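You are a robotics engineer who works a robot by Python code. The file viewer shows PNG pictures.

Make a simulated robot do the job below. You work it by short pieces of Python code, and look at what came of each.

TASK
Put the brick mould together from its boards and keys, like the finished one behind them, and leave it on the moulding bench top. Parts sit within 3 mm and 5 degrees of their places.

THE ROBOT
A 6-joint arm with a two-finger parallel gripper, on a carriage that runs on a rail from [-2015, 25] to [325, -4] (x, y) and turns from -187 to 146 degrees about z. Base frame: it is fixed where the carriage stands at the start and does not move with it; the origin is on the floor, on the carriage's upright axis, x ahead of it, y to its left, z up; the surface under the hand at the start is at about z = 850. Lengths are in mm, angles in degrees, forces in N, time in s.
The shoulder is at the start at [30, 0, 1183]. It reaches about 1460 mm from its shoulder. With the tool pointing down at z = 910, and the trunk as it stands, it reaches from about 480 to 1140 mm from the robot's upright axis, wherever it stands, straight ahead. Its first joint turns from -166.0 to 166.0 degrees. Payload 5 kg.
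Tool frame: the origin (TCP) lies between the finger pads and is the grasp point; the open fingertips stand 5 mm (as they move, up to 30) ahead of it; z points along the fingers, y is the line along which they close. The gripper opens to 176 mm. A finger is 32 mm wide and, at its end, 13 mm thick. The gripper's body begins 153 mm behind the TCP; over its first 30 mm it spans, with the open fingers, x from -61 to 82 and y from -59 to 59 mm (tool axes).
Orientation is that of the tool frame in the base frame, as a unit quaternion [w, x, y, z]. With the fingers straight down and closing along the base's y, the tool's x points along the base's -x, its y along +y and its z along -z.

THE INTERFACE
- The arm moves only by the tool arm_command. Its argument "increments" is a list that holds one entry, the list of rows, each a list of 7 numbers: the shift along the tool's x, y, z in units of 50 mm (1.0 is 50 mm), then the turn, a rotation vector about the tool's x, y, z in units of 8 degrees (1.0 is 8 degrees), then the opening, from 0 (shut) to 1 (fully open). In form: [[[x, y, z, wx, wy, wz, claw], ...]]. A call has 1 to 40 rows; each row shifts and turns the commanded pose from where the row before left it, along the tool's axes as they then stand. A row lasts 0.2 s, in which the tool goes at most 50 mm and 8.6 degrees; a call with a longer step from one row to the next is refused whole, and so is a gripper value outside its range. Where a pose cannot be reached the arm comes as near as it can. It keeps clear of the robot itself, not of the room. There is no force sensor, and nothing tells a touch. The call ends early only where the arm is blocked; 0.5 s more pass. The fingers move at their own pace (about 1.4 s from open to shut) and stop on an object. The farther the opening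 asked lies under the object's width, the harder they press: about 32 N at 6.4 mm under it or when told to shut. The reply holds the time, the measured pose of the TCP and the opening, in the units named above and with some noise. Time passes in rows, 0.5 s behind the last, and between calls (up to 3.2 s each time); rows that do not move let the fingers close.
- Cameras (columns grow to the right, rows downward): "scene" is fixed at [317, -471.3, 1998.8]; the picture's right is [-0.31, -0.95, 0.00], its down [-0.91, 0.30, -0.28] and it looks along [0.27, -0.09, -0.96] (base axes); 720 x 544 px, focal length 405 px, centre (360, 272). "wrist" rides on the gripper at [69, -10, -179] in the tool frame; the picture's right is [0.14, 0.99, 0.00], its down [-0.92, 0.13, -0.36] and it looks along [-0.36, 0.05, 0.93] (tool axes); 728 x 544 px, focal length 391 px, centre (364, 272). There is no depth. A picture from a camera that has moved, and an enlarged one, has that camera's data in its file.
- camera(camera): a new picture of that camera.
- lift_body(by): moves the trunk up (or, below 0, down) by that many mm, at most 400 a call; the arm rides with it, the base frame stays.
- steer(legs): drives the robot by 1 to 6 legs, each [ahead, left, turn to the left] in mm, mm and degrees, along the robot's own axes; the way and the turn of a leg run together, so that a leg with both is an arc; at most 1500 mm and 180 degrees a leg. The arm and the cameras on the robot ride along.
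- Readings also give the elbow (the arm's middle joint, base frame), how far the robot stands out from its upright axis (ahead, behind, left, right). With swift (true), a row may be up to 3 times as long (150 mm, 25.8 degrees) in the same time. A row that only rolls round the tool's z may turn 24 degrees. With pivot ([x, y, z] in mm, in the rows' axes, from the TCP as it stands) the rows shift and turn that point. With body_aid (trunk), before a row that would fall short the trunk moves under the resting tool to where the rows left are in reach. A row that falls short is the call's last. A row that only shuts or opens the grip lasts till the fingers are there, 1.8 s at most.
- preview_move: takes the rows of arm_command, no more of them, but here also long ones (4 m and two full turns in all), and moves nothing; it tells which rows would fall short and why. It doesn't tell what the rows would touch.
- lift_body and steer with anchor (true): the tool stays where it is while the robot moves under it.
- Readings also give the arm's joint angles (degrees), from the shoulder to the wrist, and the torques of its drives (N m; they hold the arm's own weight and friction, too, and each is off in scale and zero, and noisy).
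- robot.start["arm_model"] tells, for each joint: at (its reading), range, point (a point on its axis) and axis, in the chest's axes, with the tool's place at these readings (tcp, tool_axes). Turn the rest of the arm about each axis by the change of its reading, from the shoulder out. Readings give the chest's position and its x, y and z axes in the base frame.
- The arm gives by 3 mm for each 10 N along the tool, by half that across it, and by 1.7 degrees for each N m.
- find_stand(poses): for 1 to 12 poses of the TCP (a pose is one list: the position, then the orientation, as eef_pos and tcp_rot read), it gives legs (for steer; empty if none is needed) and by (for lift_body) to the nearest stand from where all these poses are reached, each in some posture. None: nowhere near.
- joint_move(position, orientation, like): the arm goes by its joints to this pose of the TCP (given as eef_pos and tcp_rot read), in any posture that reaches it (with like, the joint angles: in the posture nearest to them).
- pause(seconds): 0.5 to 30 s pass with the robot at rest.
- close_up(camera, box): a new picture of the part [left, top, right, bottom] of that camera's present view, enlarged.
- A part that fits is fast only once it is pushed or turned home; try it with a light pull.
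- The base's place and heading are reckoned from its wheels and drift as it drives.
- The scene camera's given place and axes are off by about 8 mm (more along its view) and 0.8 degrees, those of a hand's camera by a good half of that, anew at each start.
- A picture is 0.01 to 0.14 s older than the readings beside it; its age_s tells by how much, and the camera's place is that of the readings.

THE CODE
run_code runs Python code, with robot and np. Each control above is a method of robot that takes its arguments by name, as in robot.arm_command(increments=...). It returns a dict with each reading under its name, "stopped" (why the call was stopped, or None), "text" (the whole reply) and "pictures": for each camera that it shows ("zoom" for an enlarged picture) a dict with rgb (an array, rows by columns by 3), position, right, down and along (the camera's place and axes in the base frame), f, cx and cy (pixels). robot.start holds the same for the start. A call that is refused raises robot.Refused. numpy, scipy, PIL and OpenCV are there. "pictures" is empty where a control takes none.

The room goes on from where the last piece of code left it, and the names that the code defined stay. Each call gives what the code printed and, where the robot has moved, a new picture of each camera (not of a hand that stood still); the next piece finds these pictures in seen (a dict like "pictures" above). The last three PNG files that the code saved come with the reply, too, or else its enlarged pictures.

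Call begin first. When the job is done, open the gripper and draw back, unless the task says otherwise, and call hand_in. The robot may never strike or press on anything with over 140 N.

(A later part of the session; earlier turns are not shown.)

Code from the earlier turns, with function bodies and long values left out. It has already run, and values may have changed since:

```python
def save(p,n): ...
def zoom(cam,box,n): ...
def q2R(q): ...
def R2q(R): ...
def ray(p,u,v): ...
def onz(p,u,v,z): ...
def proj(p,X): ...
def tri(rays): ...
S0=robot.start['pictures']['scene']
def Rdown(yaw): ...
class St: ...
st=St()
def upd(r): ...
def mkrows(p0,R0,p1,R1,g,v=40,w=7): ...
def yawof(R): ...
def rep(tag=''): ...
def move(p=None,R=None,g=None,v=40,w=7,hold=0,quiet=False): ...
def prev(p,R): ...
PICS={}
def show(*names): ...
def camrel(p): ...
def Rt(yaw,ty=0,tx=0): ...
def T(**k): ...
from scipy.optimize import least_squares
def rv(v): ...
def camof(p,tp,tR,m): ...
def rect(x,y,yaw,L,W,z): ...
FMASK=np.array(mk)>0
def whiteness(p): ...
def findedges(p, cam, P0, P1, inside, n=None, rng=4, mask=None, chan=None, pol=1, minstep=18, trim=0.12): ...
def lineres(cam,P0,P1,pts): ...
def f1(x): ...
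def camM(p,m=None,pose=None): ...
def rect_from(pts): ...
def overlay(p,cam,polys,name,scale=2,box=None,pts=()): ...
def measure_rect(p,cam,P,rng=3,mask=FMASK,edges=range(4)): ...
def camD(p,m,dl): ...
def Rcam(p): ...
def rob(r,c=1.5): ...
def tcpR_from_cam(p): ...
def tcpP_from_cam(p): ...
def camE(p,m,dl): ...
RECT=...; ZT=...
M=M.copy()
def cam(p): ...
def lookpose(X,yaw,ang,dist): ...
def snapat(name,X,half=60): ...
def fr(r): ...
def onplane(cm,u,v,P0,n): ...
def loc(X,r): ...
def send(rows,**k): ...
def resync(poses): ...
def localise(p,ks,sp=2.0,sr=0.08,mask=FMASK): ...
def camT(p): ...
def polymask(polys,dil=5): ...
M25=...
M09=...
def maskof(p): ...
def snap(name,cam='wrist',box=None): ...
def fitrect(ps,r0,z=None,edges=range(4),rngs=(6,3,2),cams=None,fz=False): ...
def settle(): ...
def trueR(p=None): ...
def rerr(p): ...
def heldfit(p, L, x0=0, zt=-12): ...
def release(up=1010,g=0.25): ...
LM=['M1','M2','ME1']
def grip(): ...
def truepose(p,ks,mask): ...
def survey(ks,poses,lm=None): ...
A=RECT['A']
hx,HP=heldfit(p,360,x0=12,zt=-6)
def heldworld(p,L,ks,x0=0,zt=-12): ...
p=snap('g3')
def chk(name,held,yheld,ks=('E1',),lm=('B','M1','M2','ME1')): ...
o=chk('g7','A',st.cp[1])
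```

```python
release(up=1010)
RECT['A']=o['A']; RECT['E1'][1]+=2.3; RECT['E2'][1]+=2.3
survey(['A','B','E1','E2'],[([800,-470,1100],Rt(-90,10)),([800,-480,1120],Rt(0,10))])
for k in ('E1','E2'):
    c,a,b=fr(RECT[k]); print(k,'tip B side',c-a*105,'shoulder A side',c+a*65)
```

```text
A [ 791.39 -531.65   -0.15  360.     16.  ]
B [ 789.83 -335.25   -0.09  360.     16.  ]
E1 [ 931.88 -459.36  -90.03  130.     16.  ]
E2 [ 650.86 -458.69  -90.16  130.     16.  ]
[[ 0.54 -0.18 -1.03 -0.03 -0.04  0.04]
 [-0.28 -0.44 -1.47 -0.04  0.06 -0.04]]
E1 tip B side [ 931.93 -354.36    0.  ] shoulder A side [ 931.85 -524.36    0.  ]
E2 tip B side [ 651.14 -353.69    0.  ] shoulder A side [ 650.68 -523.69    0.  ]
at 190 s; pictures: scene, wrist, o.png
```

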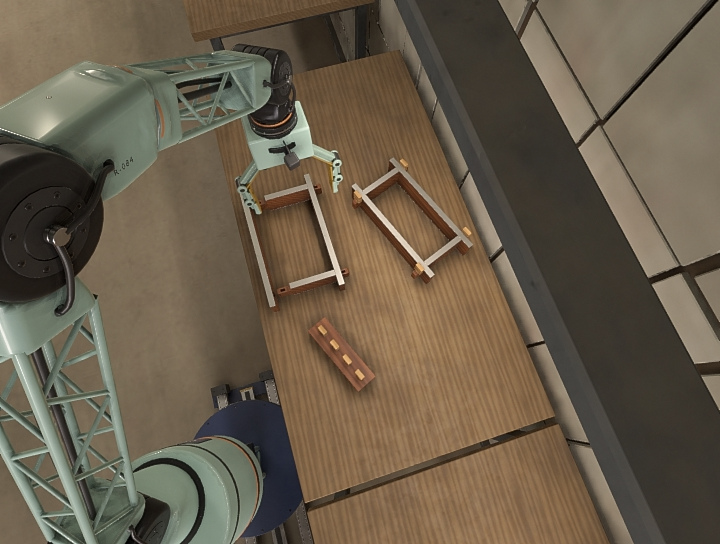

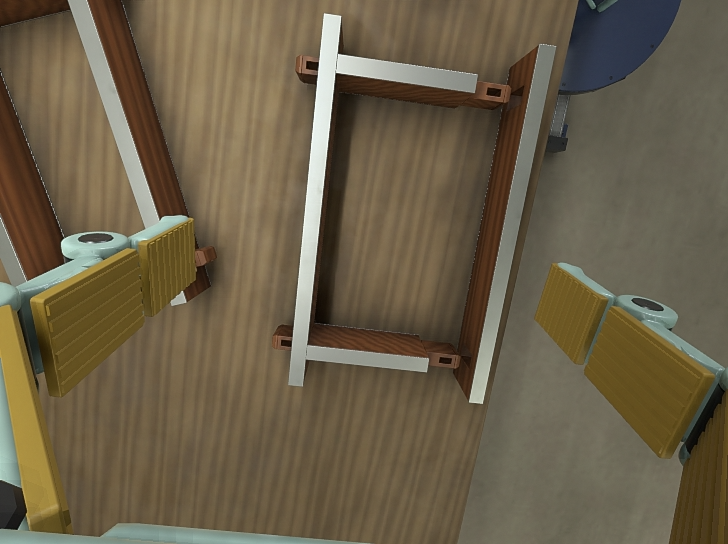

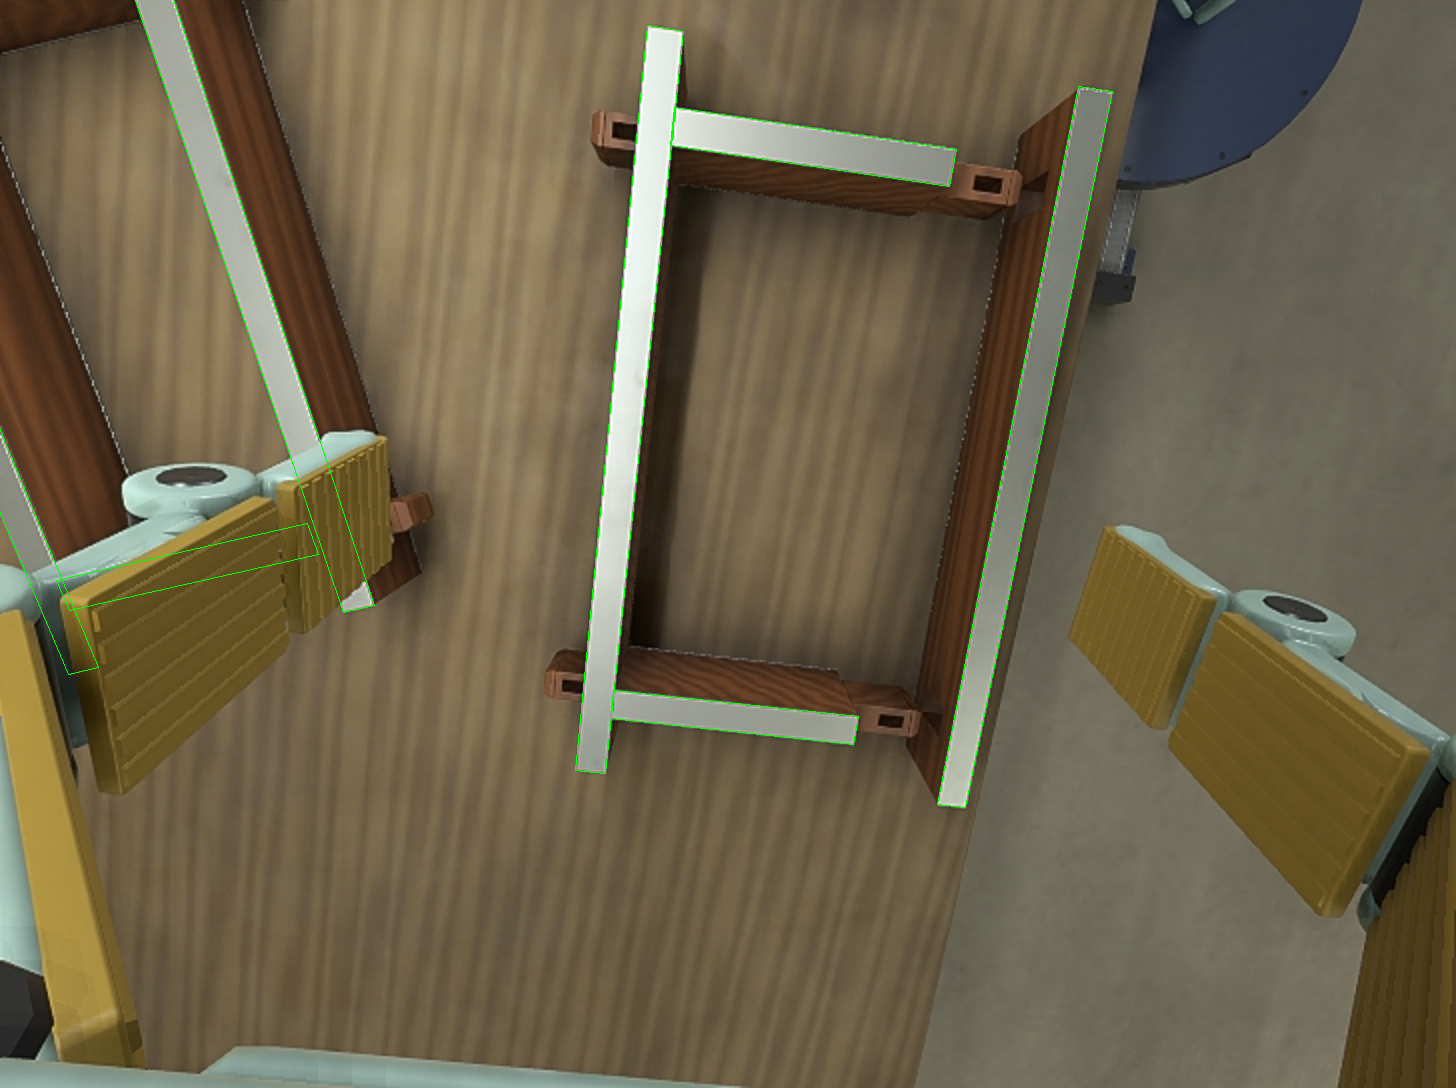

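```python
B=RECT['B']
move([B[0]+12,B[1],1010],0,g=0.25,hold=1)
move([B[0]+12,B[1],916],v=20,hold=1)
p=snap('h1'); hx,HP=heldfit(p,360,x0=12,zt=-6)
if abs(hx[1]-0.3)>0.7: move(st.cp+st.cR[:,1]*(hx[1]-0.3),hold=1)
grip()
LB=('A','M1','M2','ME1','E2')
o=chk('h2','B',st.cp[1],lm=LB)
move(st.cp+[791.5-o['B'][0],-7.5,-0.3],v=2,hold=1)
o=chk('h3','B',st.cp[1],lm=LB)
```

```text
cmd [ 801.83 -335.25 1010.  ] yaw -0.00 meas-cmd [-0.43  2.15  0.8 ] rot [-0.23  0.    0.  ] w 44.0 tq [-0.55, -53.11, -0.88, -15.45, -0.31, -0.49, 0.26]
 cmd [ 801.83 -335.25  916.  ] yaw -0.00 meas-cmd [-0.73  0.25 -1.  ] rot [-0.11  0.    0.  ] w 44.0 tq [-1.62, -59.71, -0.13, -12.56, -0.29, -0.42, -0.02]
   held [10.8  -0.11  0.03 -5.73  0.  ] {0: 24, 2: 24, 3: 3}
 cmd [ 801.83 -335.25  916.  ] yaw -0.00 meas-cmd [-0.93  0.25 -0.9 ] rot [0.   0.   0.11] w 16.2 tq [0.81, -58.78, -1.72, -10.84, -0.31, -0.43, 0.3]
 dl [ 0.12  0.46 -0.29  0.    0.    0.  ] rerr [-0.11  0.13 -0.07]
   fit [ 790.16 -334.25   -0.09  921.81] n {0: 15, 1: 3, 2: 20, 3: 0} rms 0.15
   fit [ 931.86 -459.36  -89.83  921.81] n {0: 13, 1: 0, 2: 11, 3: 0} rms 0.12
 cmd [ 803.16 -342.75  915.7 ] yaw -0.00 meas-cmd [-0.26  0.65 -0.1 ] rot [0.11 0.   0.  ] w 16.2 tq [0.12, -60.95, 0.75, -11.66, -0.4, -0.52, 0.16]
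 dl [ 0.19  0.03  0.43 -0.   -0.02 -0.02] rerr [ 0.07  0.09 -0.06]
   fit [ 792.23 -342.36   -0.15  921.81] n {0: 15, 1: 3, 2: 20, 3: 0} rms 0.13
   fit [ 932.09 -459.36  -90.15  921.81] n {0: 12, 1: 0, 2: 10, 3: 0} rms 0.09
at 197 s; pictures: scene, wrist
```

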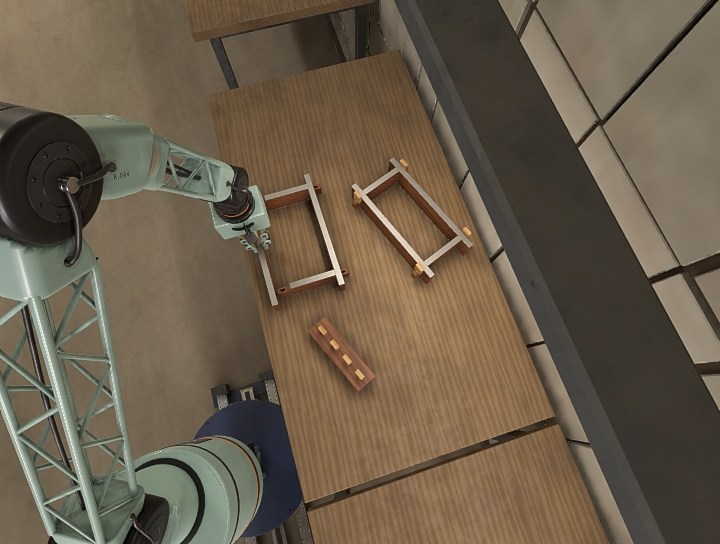

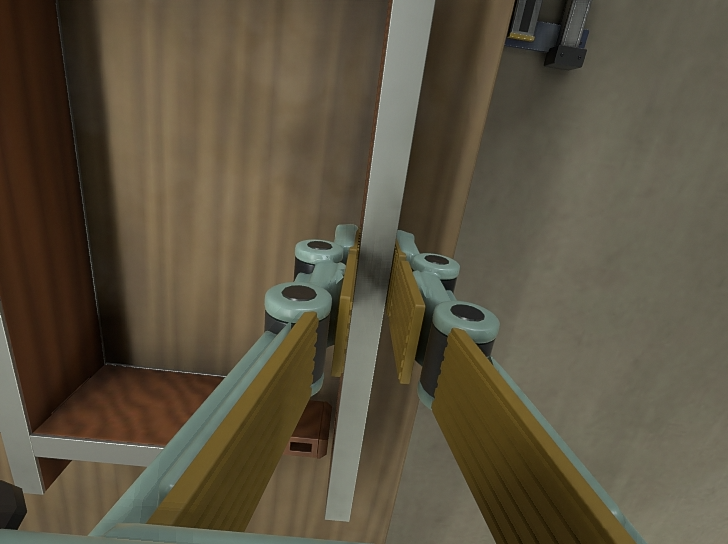

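```python
move(st.cp+[-0.4,-2,-0.5],v=1,quiet=True)
move(st.cp+[0,-11,0],v=1.5,hold=1)
o=chk('h4','B',st.cp[1],ks=('E1','A'),lm=('M1','M2','ME1','A'))
s1=snap('s1','scene',[230,170,390,320]); show('s1')
```

```text
cmd [ 802.76 -355.75  915.2 ] yaw -0.00 meas-cmd [0.14 1.65 0.5 ] rot [ 0.23 -0.11  0.  ] w 16.2 tq [3.41, -57.28, -1.47, -11.8, -0.83, -1.27, 0.0]
 dl [ 0.98  0.89  0.53 -0.   -0.04 -0.03] rerr [ 0.13  0.05 -0.07]
   fit [ 792.36 -354.94   -0.16  921.81] n {0: 15, 1: 3, 2: 20, 3: 0} rms 0.17
   fit [ 931.93 -459.36  -90.07  921.81] n {0: 10, 1: 0, 2: 8, 3: 0} rms 0.10
   fit [ 791.38 -531.67   -0.14  921.81] n {0: 7, 1: 3, 2: 12, 3: 0} rms 0.06
at 199 s; pictures: scene, wrist, s1.png
```

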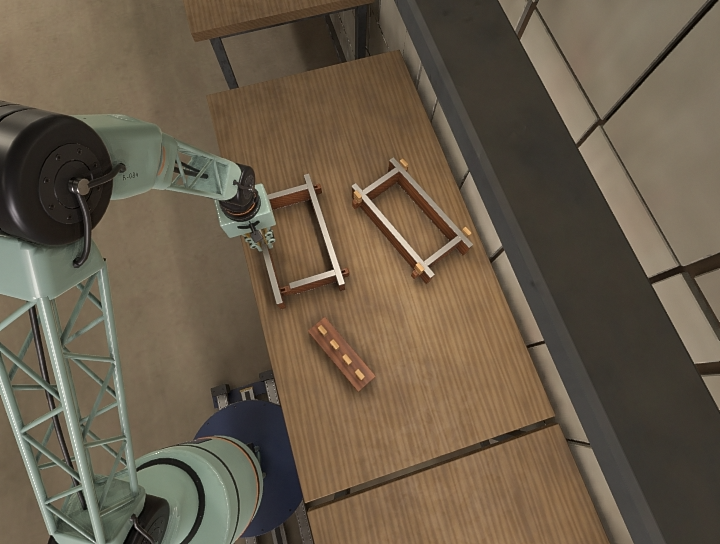

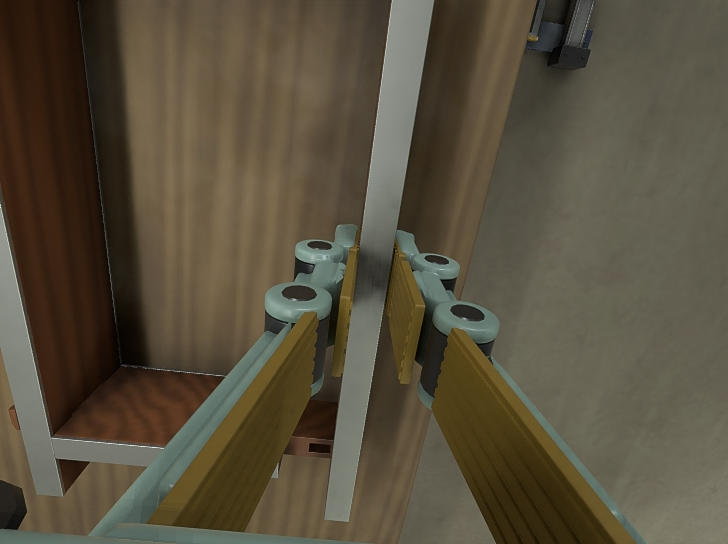

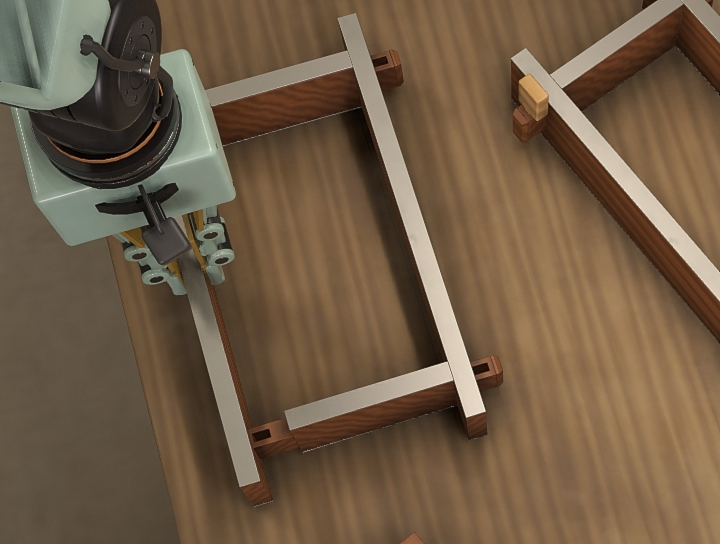

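```python
move(st.cp+[-0.4,-15,0.4],v=2,hold=1)
o=chk('h5','B',st.cp[1],ks=('E1','A'),lm=('M1','M2','ME1','A'))
assert abs(o['A'][1]+531.6)<2
move(st.cp+[0,-19,0],v=2,hold=1)
RECT['A'][1]-=2.5
o=chk('h6','B',st.cp[1],ks=('E1','A'),lm=('M1','M2','ME1','A'))
s1=snap('s1','scene',[230,170,390,320]); show('s1')
```

```text
cmd [ 802.36 -370.75  915.6 ] yaw -0.00 meas-cmd [-0.66  0.65 -0.3 ] rot [0.23 0.   0.  ] w 16.2 tq [0.04, -54.3, -0.45, -10.92, -0.55, -1.61, 0.35]
 dl [-0.21  0.81  0.36 -0.01  0.05  0.04] rerr [ 0.01  0.03 -0.06]
   fit [ 791.35 -370.     -0.08  921.81] n {0: 15, 1: 2, 2: 19, 3: 0} rms 0.16
   fit [ 931.43 -458.67  -89.86  921.81] n {0: 8, 1: 0, 2: 7, 3: 3} rms 0.20
   fit [ 791.39 -531.65   -0.15  921.81] n {0: 14, 1: 3, 2: 19, 3: 0} rms 0.11
 cmd [ 802.36 -389.75  915.6 ] yaw -0.00 meas-cmd [1.04 1.45 0.1 ] rot [0. 0. 0.] w 16.2 tq [4.21, -57.66, 0.09, -12.6, -0.81, -1.28, -0.17]
 dl [-1.25  2.74  1.74 -0.03  0.08  0.05] rerr [-0.01  0.06 -0.15]
   fit [ 792.14 -386.67   -0.17  921.81] n {0: 14, 1: 1, 2: 19, 3: 0} rms 0.13
   fit [ 931.43 -459.36  -90.15  921.81] n {0: 8, 1: 0, 2: 6, 3: 0} rms 0.13
   fit [ 791.4  -534.15   -0.16  921.81] n {0: 21, 1: 3, 2: 20, 3: 0} rms 0.13
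at 204 s; pictures: scene, wrist, s1.png
```

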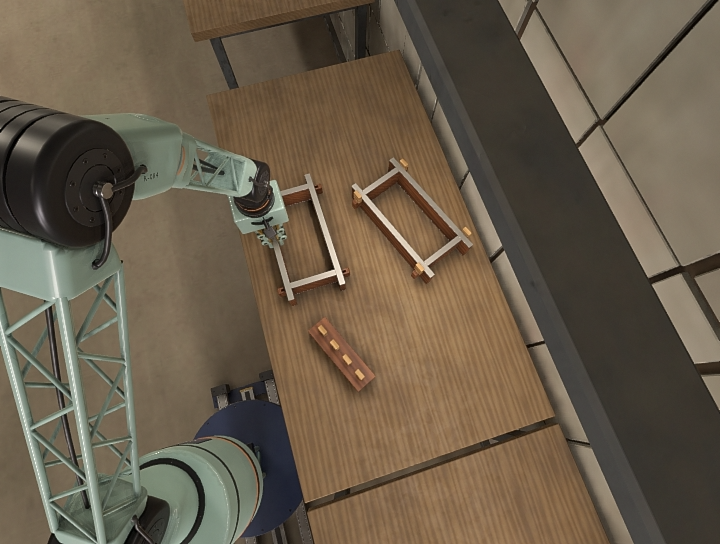

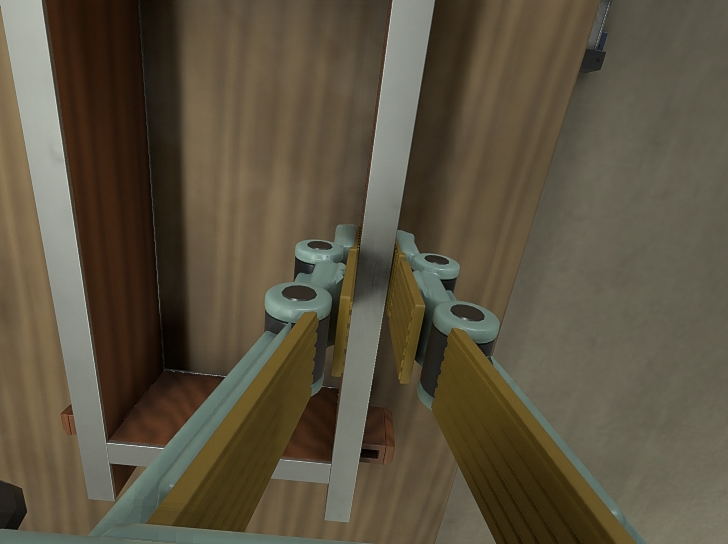

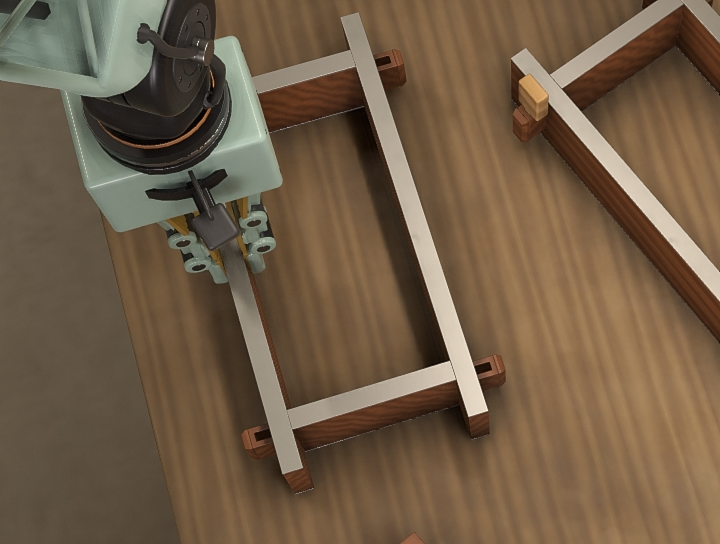

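```python
move(st.cp+[0,0.8,0.3],v=1,quiet=True)
release(up=1010)
ASSEMBLED=True
RECT['B']=o['B']; RECT['B'][1]=-388; RECT['E1'][1]=-461; RECT['E2'][1]=-461
survey(['A','B','E1','E2'],[([800,-470,1100],Rt(-90,10)),([800,-480,1120],Rt(0,10))])
print(RECT['B'][1]-RECT['A'][1])
```

```text
A [ 791.24 -534.28   -0.24  360.     16.  ]
B [ 791.29 -388.55   -0.22  360.     16.  ]
E1 [ 931.57 -461.    -90.06  130.     16.  ]
E2 [ 650.54 -461.    -90.07  130.     16.  ]
[[ 1.13  0.32 -2.39  0.01 -0.03 -0.05]
 [ 0.49 -0.68 -1.69 -0.07  0.04  0.04]]
145.72712778755528
at 214 s; pictures: scene, wrist, o.png
```

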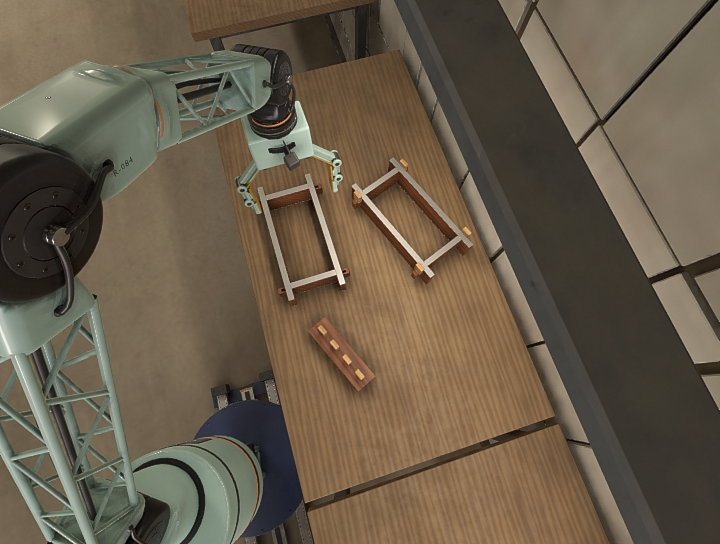

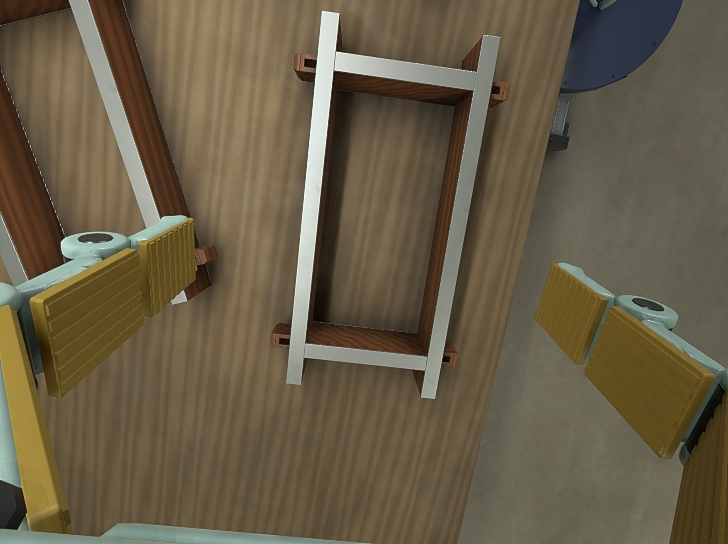

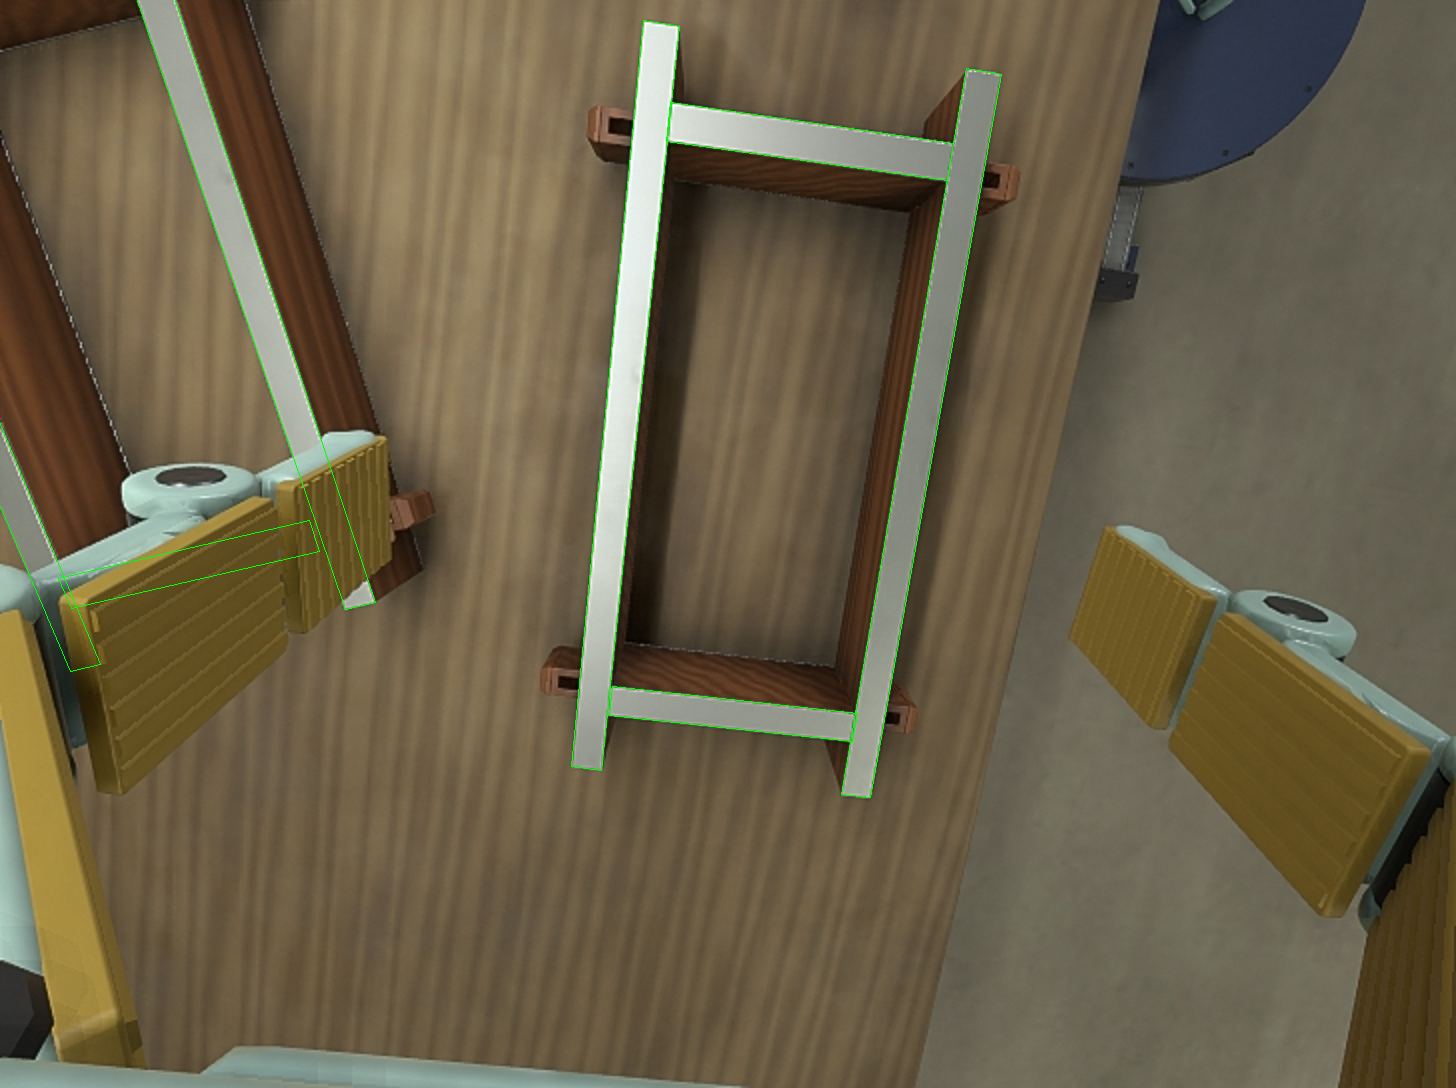

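```python
MALL=['M1','M2','ME1','ME2']
cs={}
for n in ('k1','k2'):
    dl=localise(PICS[n+'_f'],MALL); cs[n]=camE(PICS[n],M,dl); print(dl)
def T2(**k):
    X,e=tri([ray(cs[n],*uv) for n,uv in k.items()]); return loc(X,RECT['M1']),e
print('head top centre',T2(k1=(350,474),k2=(372,470)))
c,a,b=fr(RECT['M1'])
# end face of the head seen in k2
for uv in [(354,259),(428,262),(417,432),(341,426)]: print(uv,loc(onplane(cs['k2'],*uv,c+a*153.3,a),RECT['M1']))
for uv in [(341,98),(327,262),(441,110),(305,109),(288,256)]: print('tenon',uv,loc(onplane(cs['k2'],*uv,c+a*148.5,a),RECT['M1']))
for uv in [(366,100),(367,88),(378,81),(430,87),(436,95)]: print('blade',uv,loc(onplane(cs['k2'],*uv,c+a*143.5,a),RECT['M1']))
for uv in [(289,282),(442,298),(432,458),(272,445)]: print('k1 face',uv,loc(onplane(cs['k1'],*uv,c+b*21,b),RECT['M1']))
for uv in [(346,281),(389,284)]: print('k1 blade',uv,loc(onplane(cs['k1'],*uv,c+b*21,b),RECT['M1']))
c1=cam(PICS['kr1']);c2=cam(PICS['kr2'])
for u1,u2 in [((607,369),(490,60)),((434,358),(464,248)),((261,345),(441,410))]: print(tri([ray(c1,*u1),ray(c2,*u2)]))
print('rack corners',tri([ray(c1,19,225),ray(c2,317,524)]),tri([ray(c1,6,413),ray(c2,509,538)]))
```

```text
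[ 0.35 -1.5  -1.42 -0.14  0.08  0.02]
[ 0.18 -0.15 -0.23  0.08 -0.    0.03]
head top centre (array([140.51,  14.52, 937.27]), [np.float64(0.17869577772840015), np.float64(0.17869577772840445)])
(354, 259) [153.3   21.06 905.78]
(428, 262) [153.3    8.92 904.56]
(417, 432) [153.3    8.86 937.26]
(341, 426) [153.3   20.76 937.82]
tenon (341, 98) [148.5   25.55 868.43]
tenon (327, 262) [148.5   25.2  903.61]
tenon (441, 110) [148.5    7.97 868.29]
tenon (305, 109) [148.5   31.57 871.88]
tenon (288, 256) [148.5   31.73 903.37]
blade (366, 100) [143.5   20.9  864.04]
blade (367, 88) [143.5   20.91 861.28]
blade (378, 81) [143.5   19.07 859.36]
blade (430, 87) [143.5    9.72 859.22]
blade (436, 95) [143.5    8.55 860.88]
k1 face (289, 282) [127.4   21.   905.82]
k1 face (442, 298) [152.99  21.   905.29]
k1 face (432, 458) [152.96  21.   936.16]
k1 face (272, 445) [127.45  21.   937.25]
k1 blade (346, 281) [136.81  21.   904.23]
k1 blade (389, 284) [144.    21.   903.78]
(array([ 503.46, -444.99,  937.46]), [np.float64(0.379051292822718), np.float64(0.3790512928227071)])
(array([ 457.38, -464.58,  935.65]), [np.float64(0.44302138782214207), np.float64(0.44302138782223993)])
(array([ 411.3 , -483.55,  936.18]), [np.float64(0.33385135446803), np.float64(0.3338513544680459)])
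rack corners (array([ 326.25, -487.08,  900.28]), [np.float64(0.06274886722033003), np.float64(0.06274886722021278)]) (array([ 349.15, -541.97,  900.26]), [np.float64(0.0013062019920788567), np.float64(0.0013062019922059568)])
at 214 s; pictures: none, as the robot has not moved
```

```python
KY=22.7; ka=np.array([np.cos(np.radians(KY)),np.sin(np.radians(KY)),0]); KZ=936.6
KP=[np.array([503.5,-445.0,KZ])-ka*50*i for i in range(4)]
move([640,-460,1060],10,g=0.25,quiet=True)
move([KP[0][0],KP[0][1],1000],KY,hold=2)
p=snapat('q0',KP[0],40)
K=rect(KP[0][0],KP[0][1],KY,26,12,KZ)
overlay(p,cam(p),[K,K-[0,0,32]],'o.png',scale=1)
```

```text
cmd [ 503.5 -445.  1000. ] yaw 22.70 meas-cmd [-0.2 -1.3 -3.1] rot [ 0.02 -0.11  0.26] w 44.0 tq [-1.24, -44.35, -1.04, -10.98, -0.21, -0.72, 0.02]
at 217 s; pictures: scene, wrist, o.png
```

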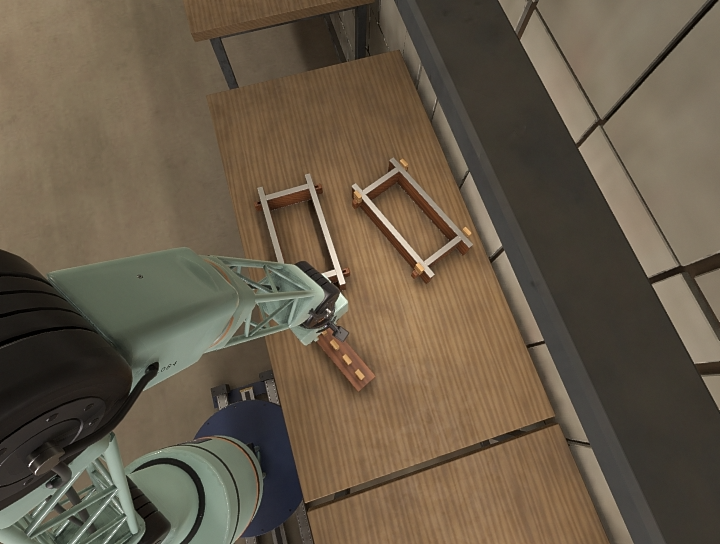

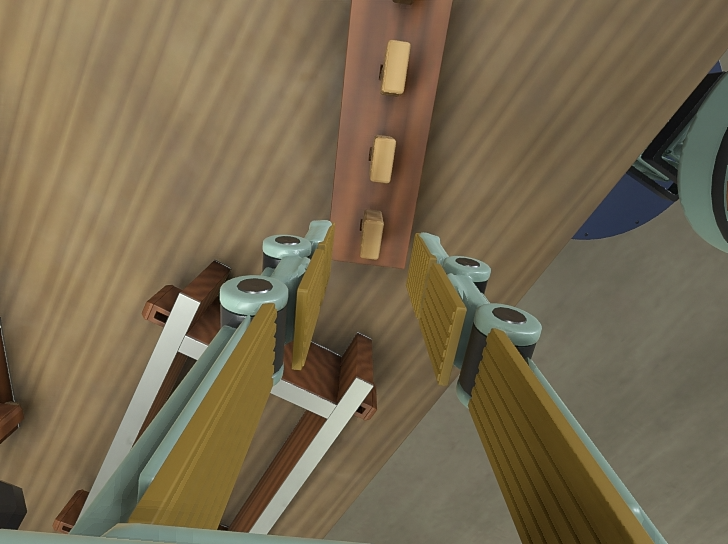

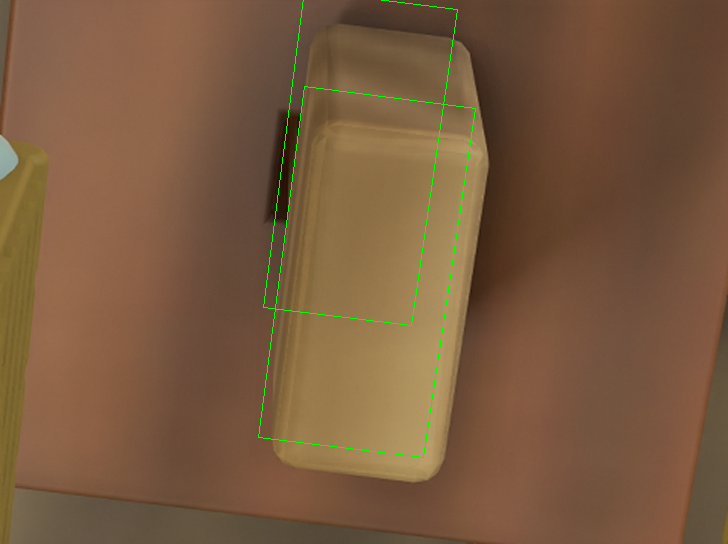

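```python
FR=['A','B','E1','E2']
def localise(p,ks,sp=2.0,sr=0.08,mask=FMASK):
    dl=np.zeros(6)
    for rng in (5,2):
        cm=camE(p,M,dl); ms=[]
        for k in ks:
            P=rect(*RECT[k],ZT)
            ms+=[(P[e],P[(e+1)%4],pts) for e,pts in measure_rect(p,cm,P,rng=rng,mask=mask,edges=(0,2) if 'E' in k else range(4))]
        def f(x):
            cm=camE(p,M,x); return np.concatenate([rob(lineres(cm,*m_)/0.3) for m_ in ms]+[x[:3]/sp,x[3:]/sr])
        dl=least_squares(f,dl,method='lm').x
    return dl
dl=localise(PICS['q0_f'],FR+LM,mask=M25); print(dl)
cm=camE(PICS['q0'],M,dl)
print([onz(cm,*uv,KZ-1) for uv in [(402,138),(358,478),(290,300),(468,310)]])
move([KP[0][0]+1,KP[0][1]+0.5,KZ+17+2],v=10,hold=1)
p=snapat('q1',KP[0],40); dl=localise(PICS['q1_f'],FR+LM,mask=M25); print(dl,rerr(p))
KT=rect(0,0,0,26,12,17)
overlay(p,camT(p),[KT],'o.png',scale=1)
overlay(p,camE(p,M,dl),[K],'o2.png',scale=1)
```

```text
[ 0.53 -1.37 -3.03 -0.03  0.01 -0.02]
[array([ 493.65, -449.53,  935.6 ]), array([ 516.78, -439.54,  935.6 ]), array([ 507.67, -450.42,  935.6 ]), array([ 502.02, -439.17,  935.6 ])]
 cmd [ 504.5 -444.5  955.6] yaw 22.70 meas-cmd [ 0.6 -0.7 -2.3] rot [0.   0.   0.14] w 44.0 tq [-0.01, -46.12, -1.27, -7.2, -0.04, -0.57, 0.13]
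[ 1.15 -0.87 -2.37 -0.03 -0.01 -0.02] [0.   0.08 0.03]
at 219 s; pictures: scene, wrist, o.png, o2.png
```

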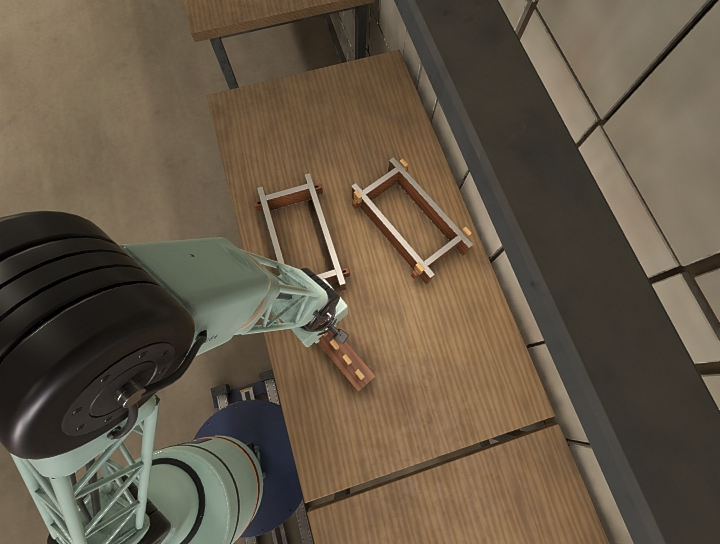

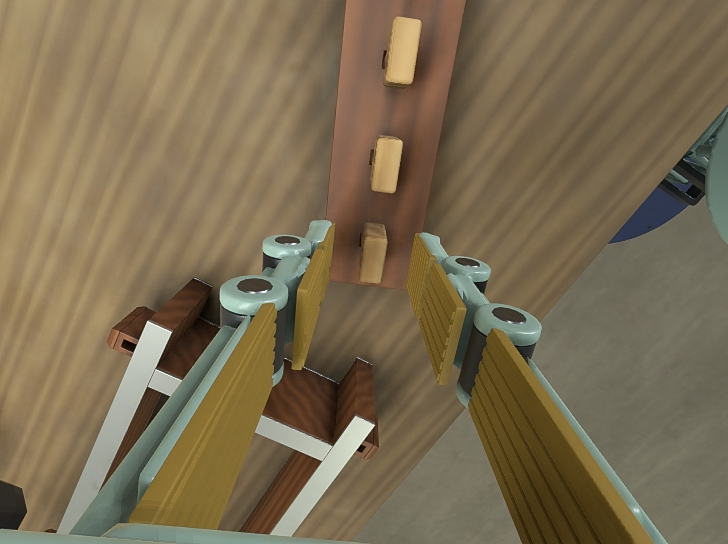

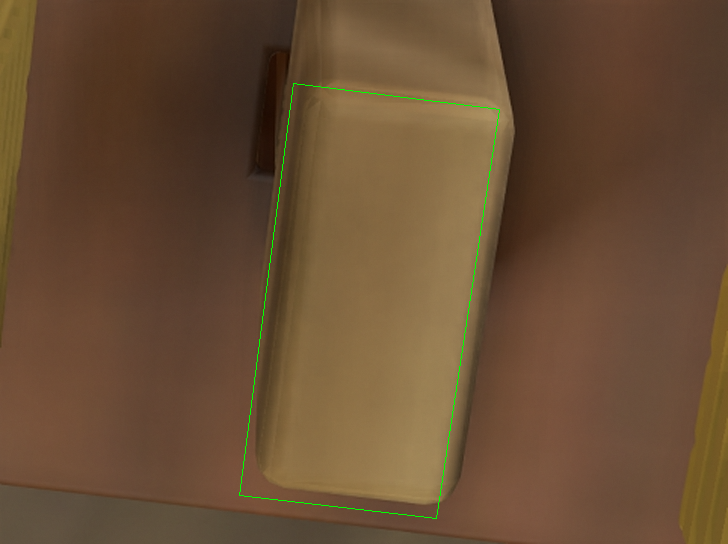

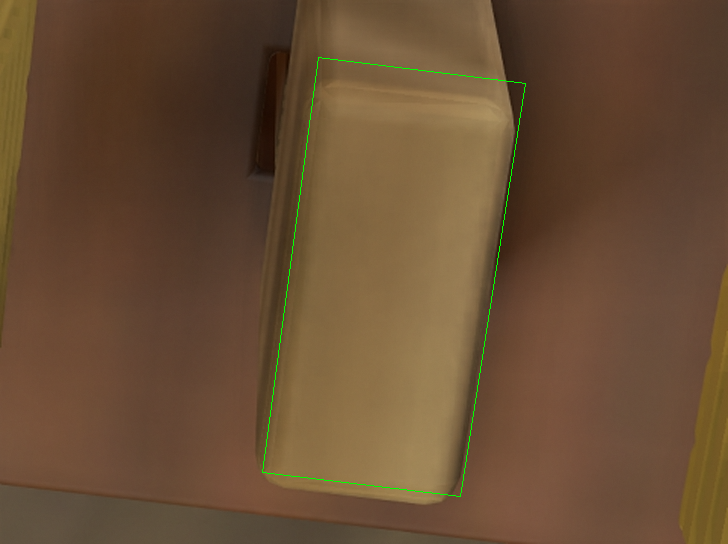

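```python
move(st.cp+st.cR[:,1]*0.7,g=0.12,hold=1,quiet=True); move(g=0,hold=2)
def keyzoom(n): return snap(n,box=[325,195,435,300])
p=keyzoom('q2'); 
move(st.cp+[0,0,10],v=3,hold=1)
s1=snap('s1','scene',[290,305,400,400]); p=snap('q3'); show('q2','q3','s1')
```

```text
cmd [ 504.23 -443.85  955.6 ] yaw 22.70 meas-cmd [ 0.07 -0.75 -1.8 ] rot [0.   0.   0.14] w 12.4 tq [-0.84, -46.1, -0.92, -7.95, -0.03, -0.48, 0.05]
 cmd [ 504.23 -443.85  965.6 ] yaw 22.70 meas-cmd [-0.13 -1.25 -2.8 ] rot [-0.11 -0.02  0.14] w 12.4 tq [-1.02, -45.19, -0.47, -9.5, -0.11, -0.49, 0.15]
at 222 s; pictures: scene, wrist, q2.png, q3.png, s1.png
```

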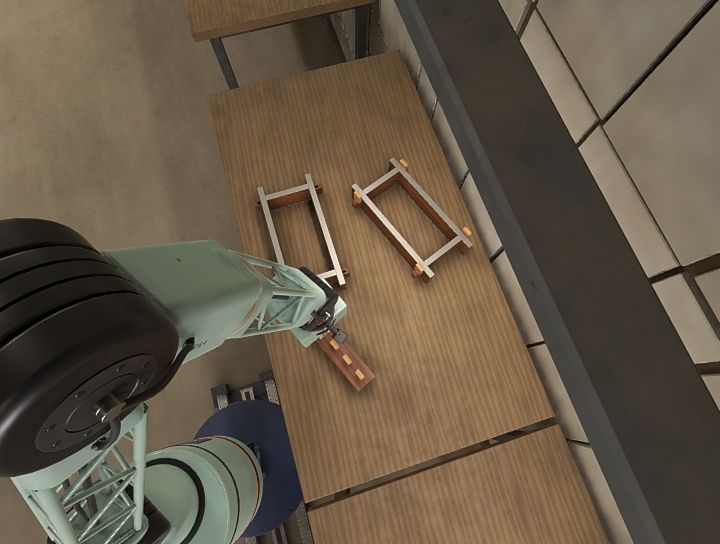

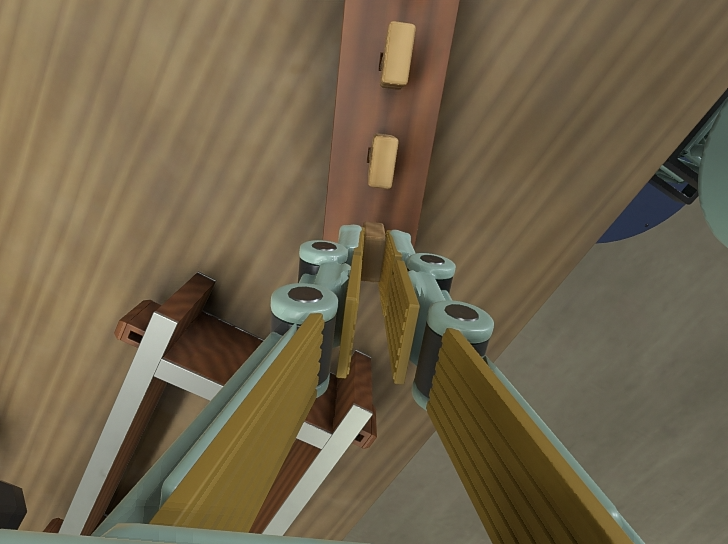

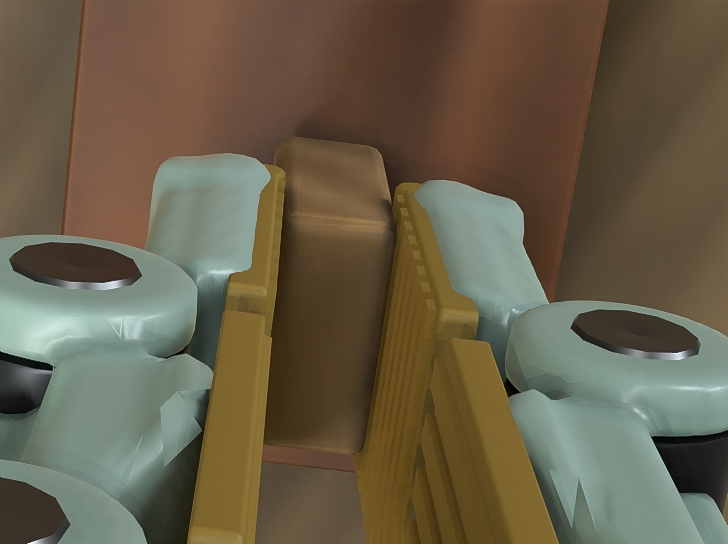

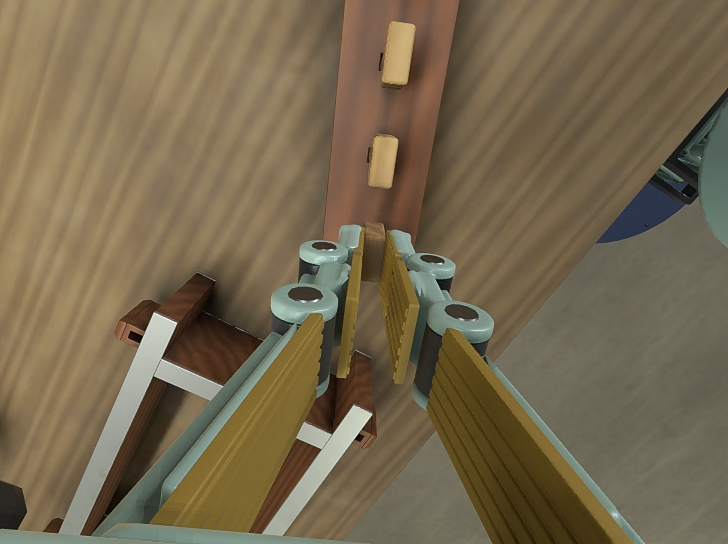

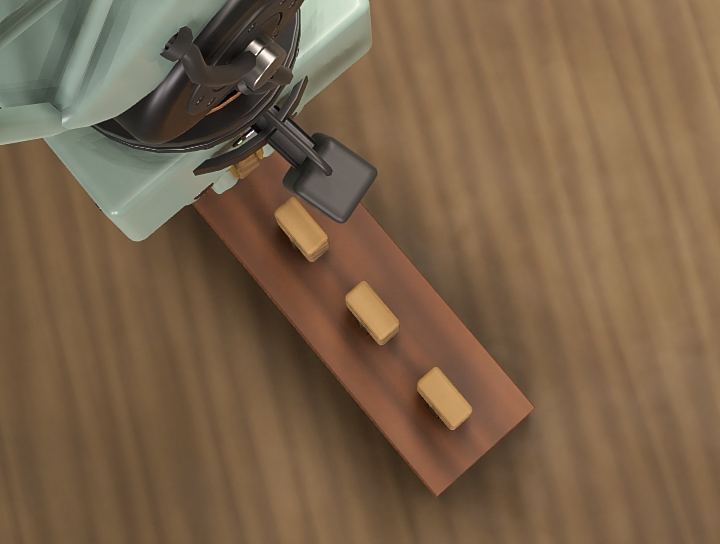

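```python
move(st.cp+[0,0,45],v=6,quiet=True); move([st.cp[0],st.cp[1],1060],v=20,hold=1)
keyzoom('q4')
print(prev([760,-560,1150],Rt(0,40)))
move([700,-540,1120],0,quiet=True); move([760,-560,1150],Rt(0,40),hold=1)
X=st.cp+st.cR[:,2]*50; q=proj(S0,X)[0]; print(q)
s1=snap('s1','scene',[int(q[0]-40),int(q[1]-30),int(q[0]+40),int(q[1]+30)]); show('q4','s1')
```

```text
cmd [ 504.23 -443.85 1060.  ] yaw 22.70 meas-cmd [-0.63 -1.25 -2.3 ] rot [0.11 0.02 0.14] w 12.4 tq [-0.78, -40.1, -1.02, -13.51, 0.12, -0.75, 0.05]
every row is in reach
 cmd [ 760. -560. 1150.] yaw -0.00 meas-cmd [ 1.3  0.8 -2.6] rot [ 0.   -0.01  0.  ] w 12.4 tq [-1.4, -73.87, -1.14, -18.9, -1.17, 1.62, 0.1]
[342.29 209.8 ]
at 229 s; pictures: scene, wrist, q4.png, s1.png
```

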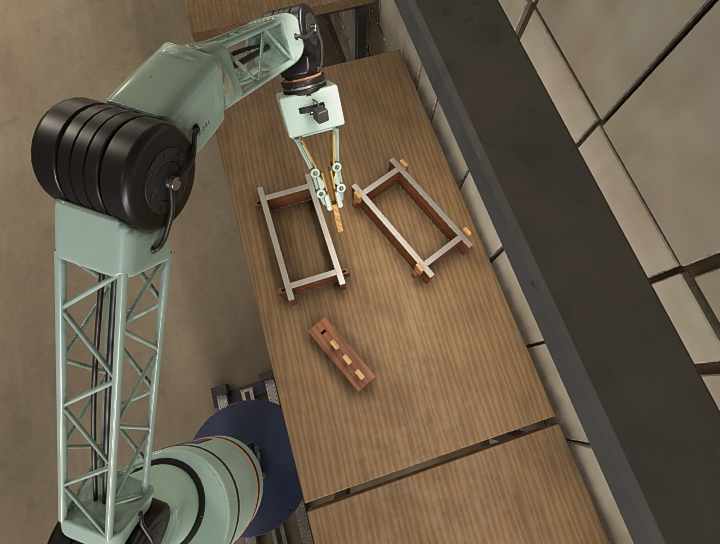

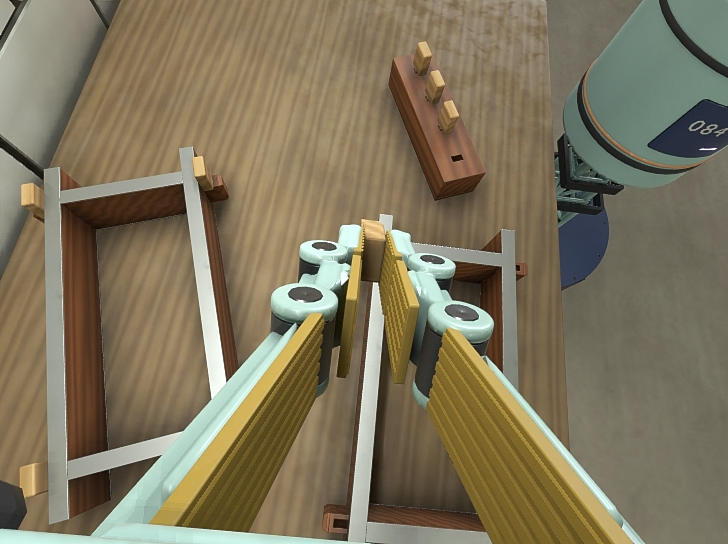

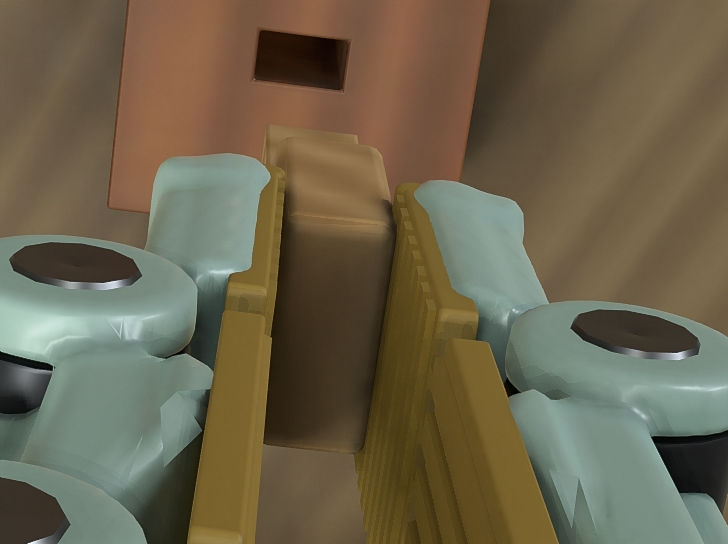

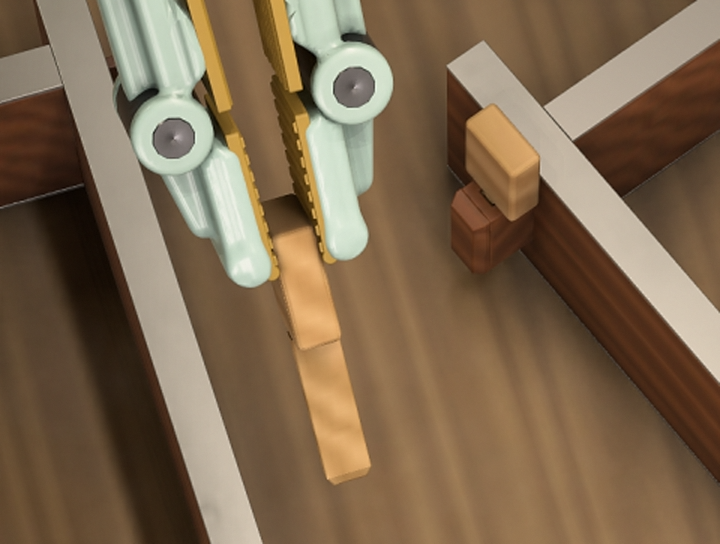

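```python
cT=camT(PICS['q4'])
for uv in [(267,125),(357,135)]: print('blade',onz(cT,*uv,92.6))
for uv in [(283,137),(380,148)]: print('head bottom',onz(cT,*uv,47.6))
for uv in [(266,444),(362,453)]: print('head top far',onz(cT,*uv,17.6))
def slots():
    out={}
    for e in ('E1','E2'):
        ce,ae,be=fr(RECT[e])
        for s_,sg in (('A',-1),('B',1)):
            c,a,b=fr(RECT[s_]); P0=c+b*sg*15
            t=((P0-ce)@b)/(ae@b); X=ce+ae*t; X[2]=904.5; out[e+s_]=X
    return out
SL=slots(); print(SL)
move([700,-550,1100],0,quiet=True)
X=SL['E2A']; move([X[0],X[1],904.5+95+25],0,hold=1)
move([X[0],X[1],904.5+95+8],0,v=5,hold=1)
p=snap('r0'); dl=localise(p,FR+LM+['ME2'],mask=M09); print(dl,rerr(p))
z=keyzoom('r0z')
def slotrect(X,z=904.5,yaw=0): return rect(X[0],X[1],yaw,7.5,14,z)
overlay(z,camE(z,M,dl),[slotrect(X)],'o.png',scale=1)
```

```text
blade [ 3.87 -6.31 92.6 ]
blade [ 4.04  6.13 92.6 ]
head bottom [13.77 -5.45 47.6 ]
head bottom [13.9   5.77 47.6 ]
head top far [-11.83  -4.06  17.6 ]
head top far [-11.57   6.15  17.6 ]
{'E1A': array([ 931.48, -549.86,  904.5 ]), 'E1B': array([ 931.66, -374.09,  904.5 ]), 'E2A': array([ 650.43, -548.7 ,  904.5 ]), 'E2B': array([ 650.64, -373.02,  904.5 ])}
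 cmd [ 650.43 -548.7  1024.5 ] yaw -0.00 meas-cmd [-0.03  0.4  -3.8 ] rot [-0.11  0.    0.11] w 12.4 tq [-1.01, -55.74, -0.67, -15.05, -0.09, -0.47, 0.13]
 cmd [ 650.43 -548.7  1007.5 ] yaw -0.00 meas-cmd [-0.43 -0.4  -2.7 ] rot [-0.11  0.    0.11] w 12.4 tq [-0.57, -57.22, -0.83, -14.04, -0.13, -0.21, -0.12]
[ 0.21 -0.63 -2.36 -0.03 -0.04 -0.07] [-0.02  0.02  0.03]
at 233 s; pictures: scene, wrist, o.png
```

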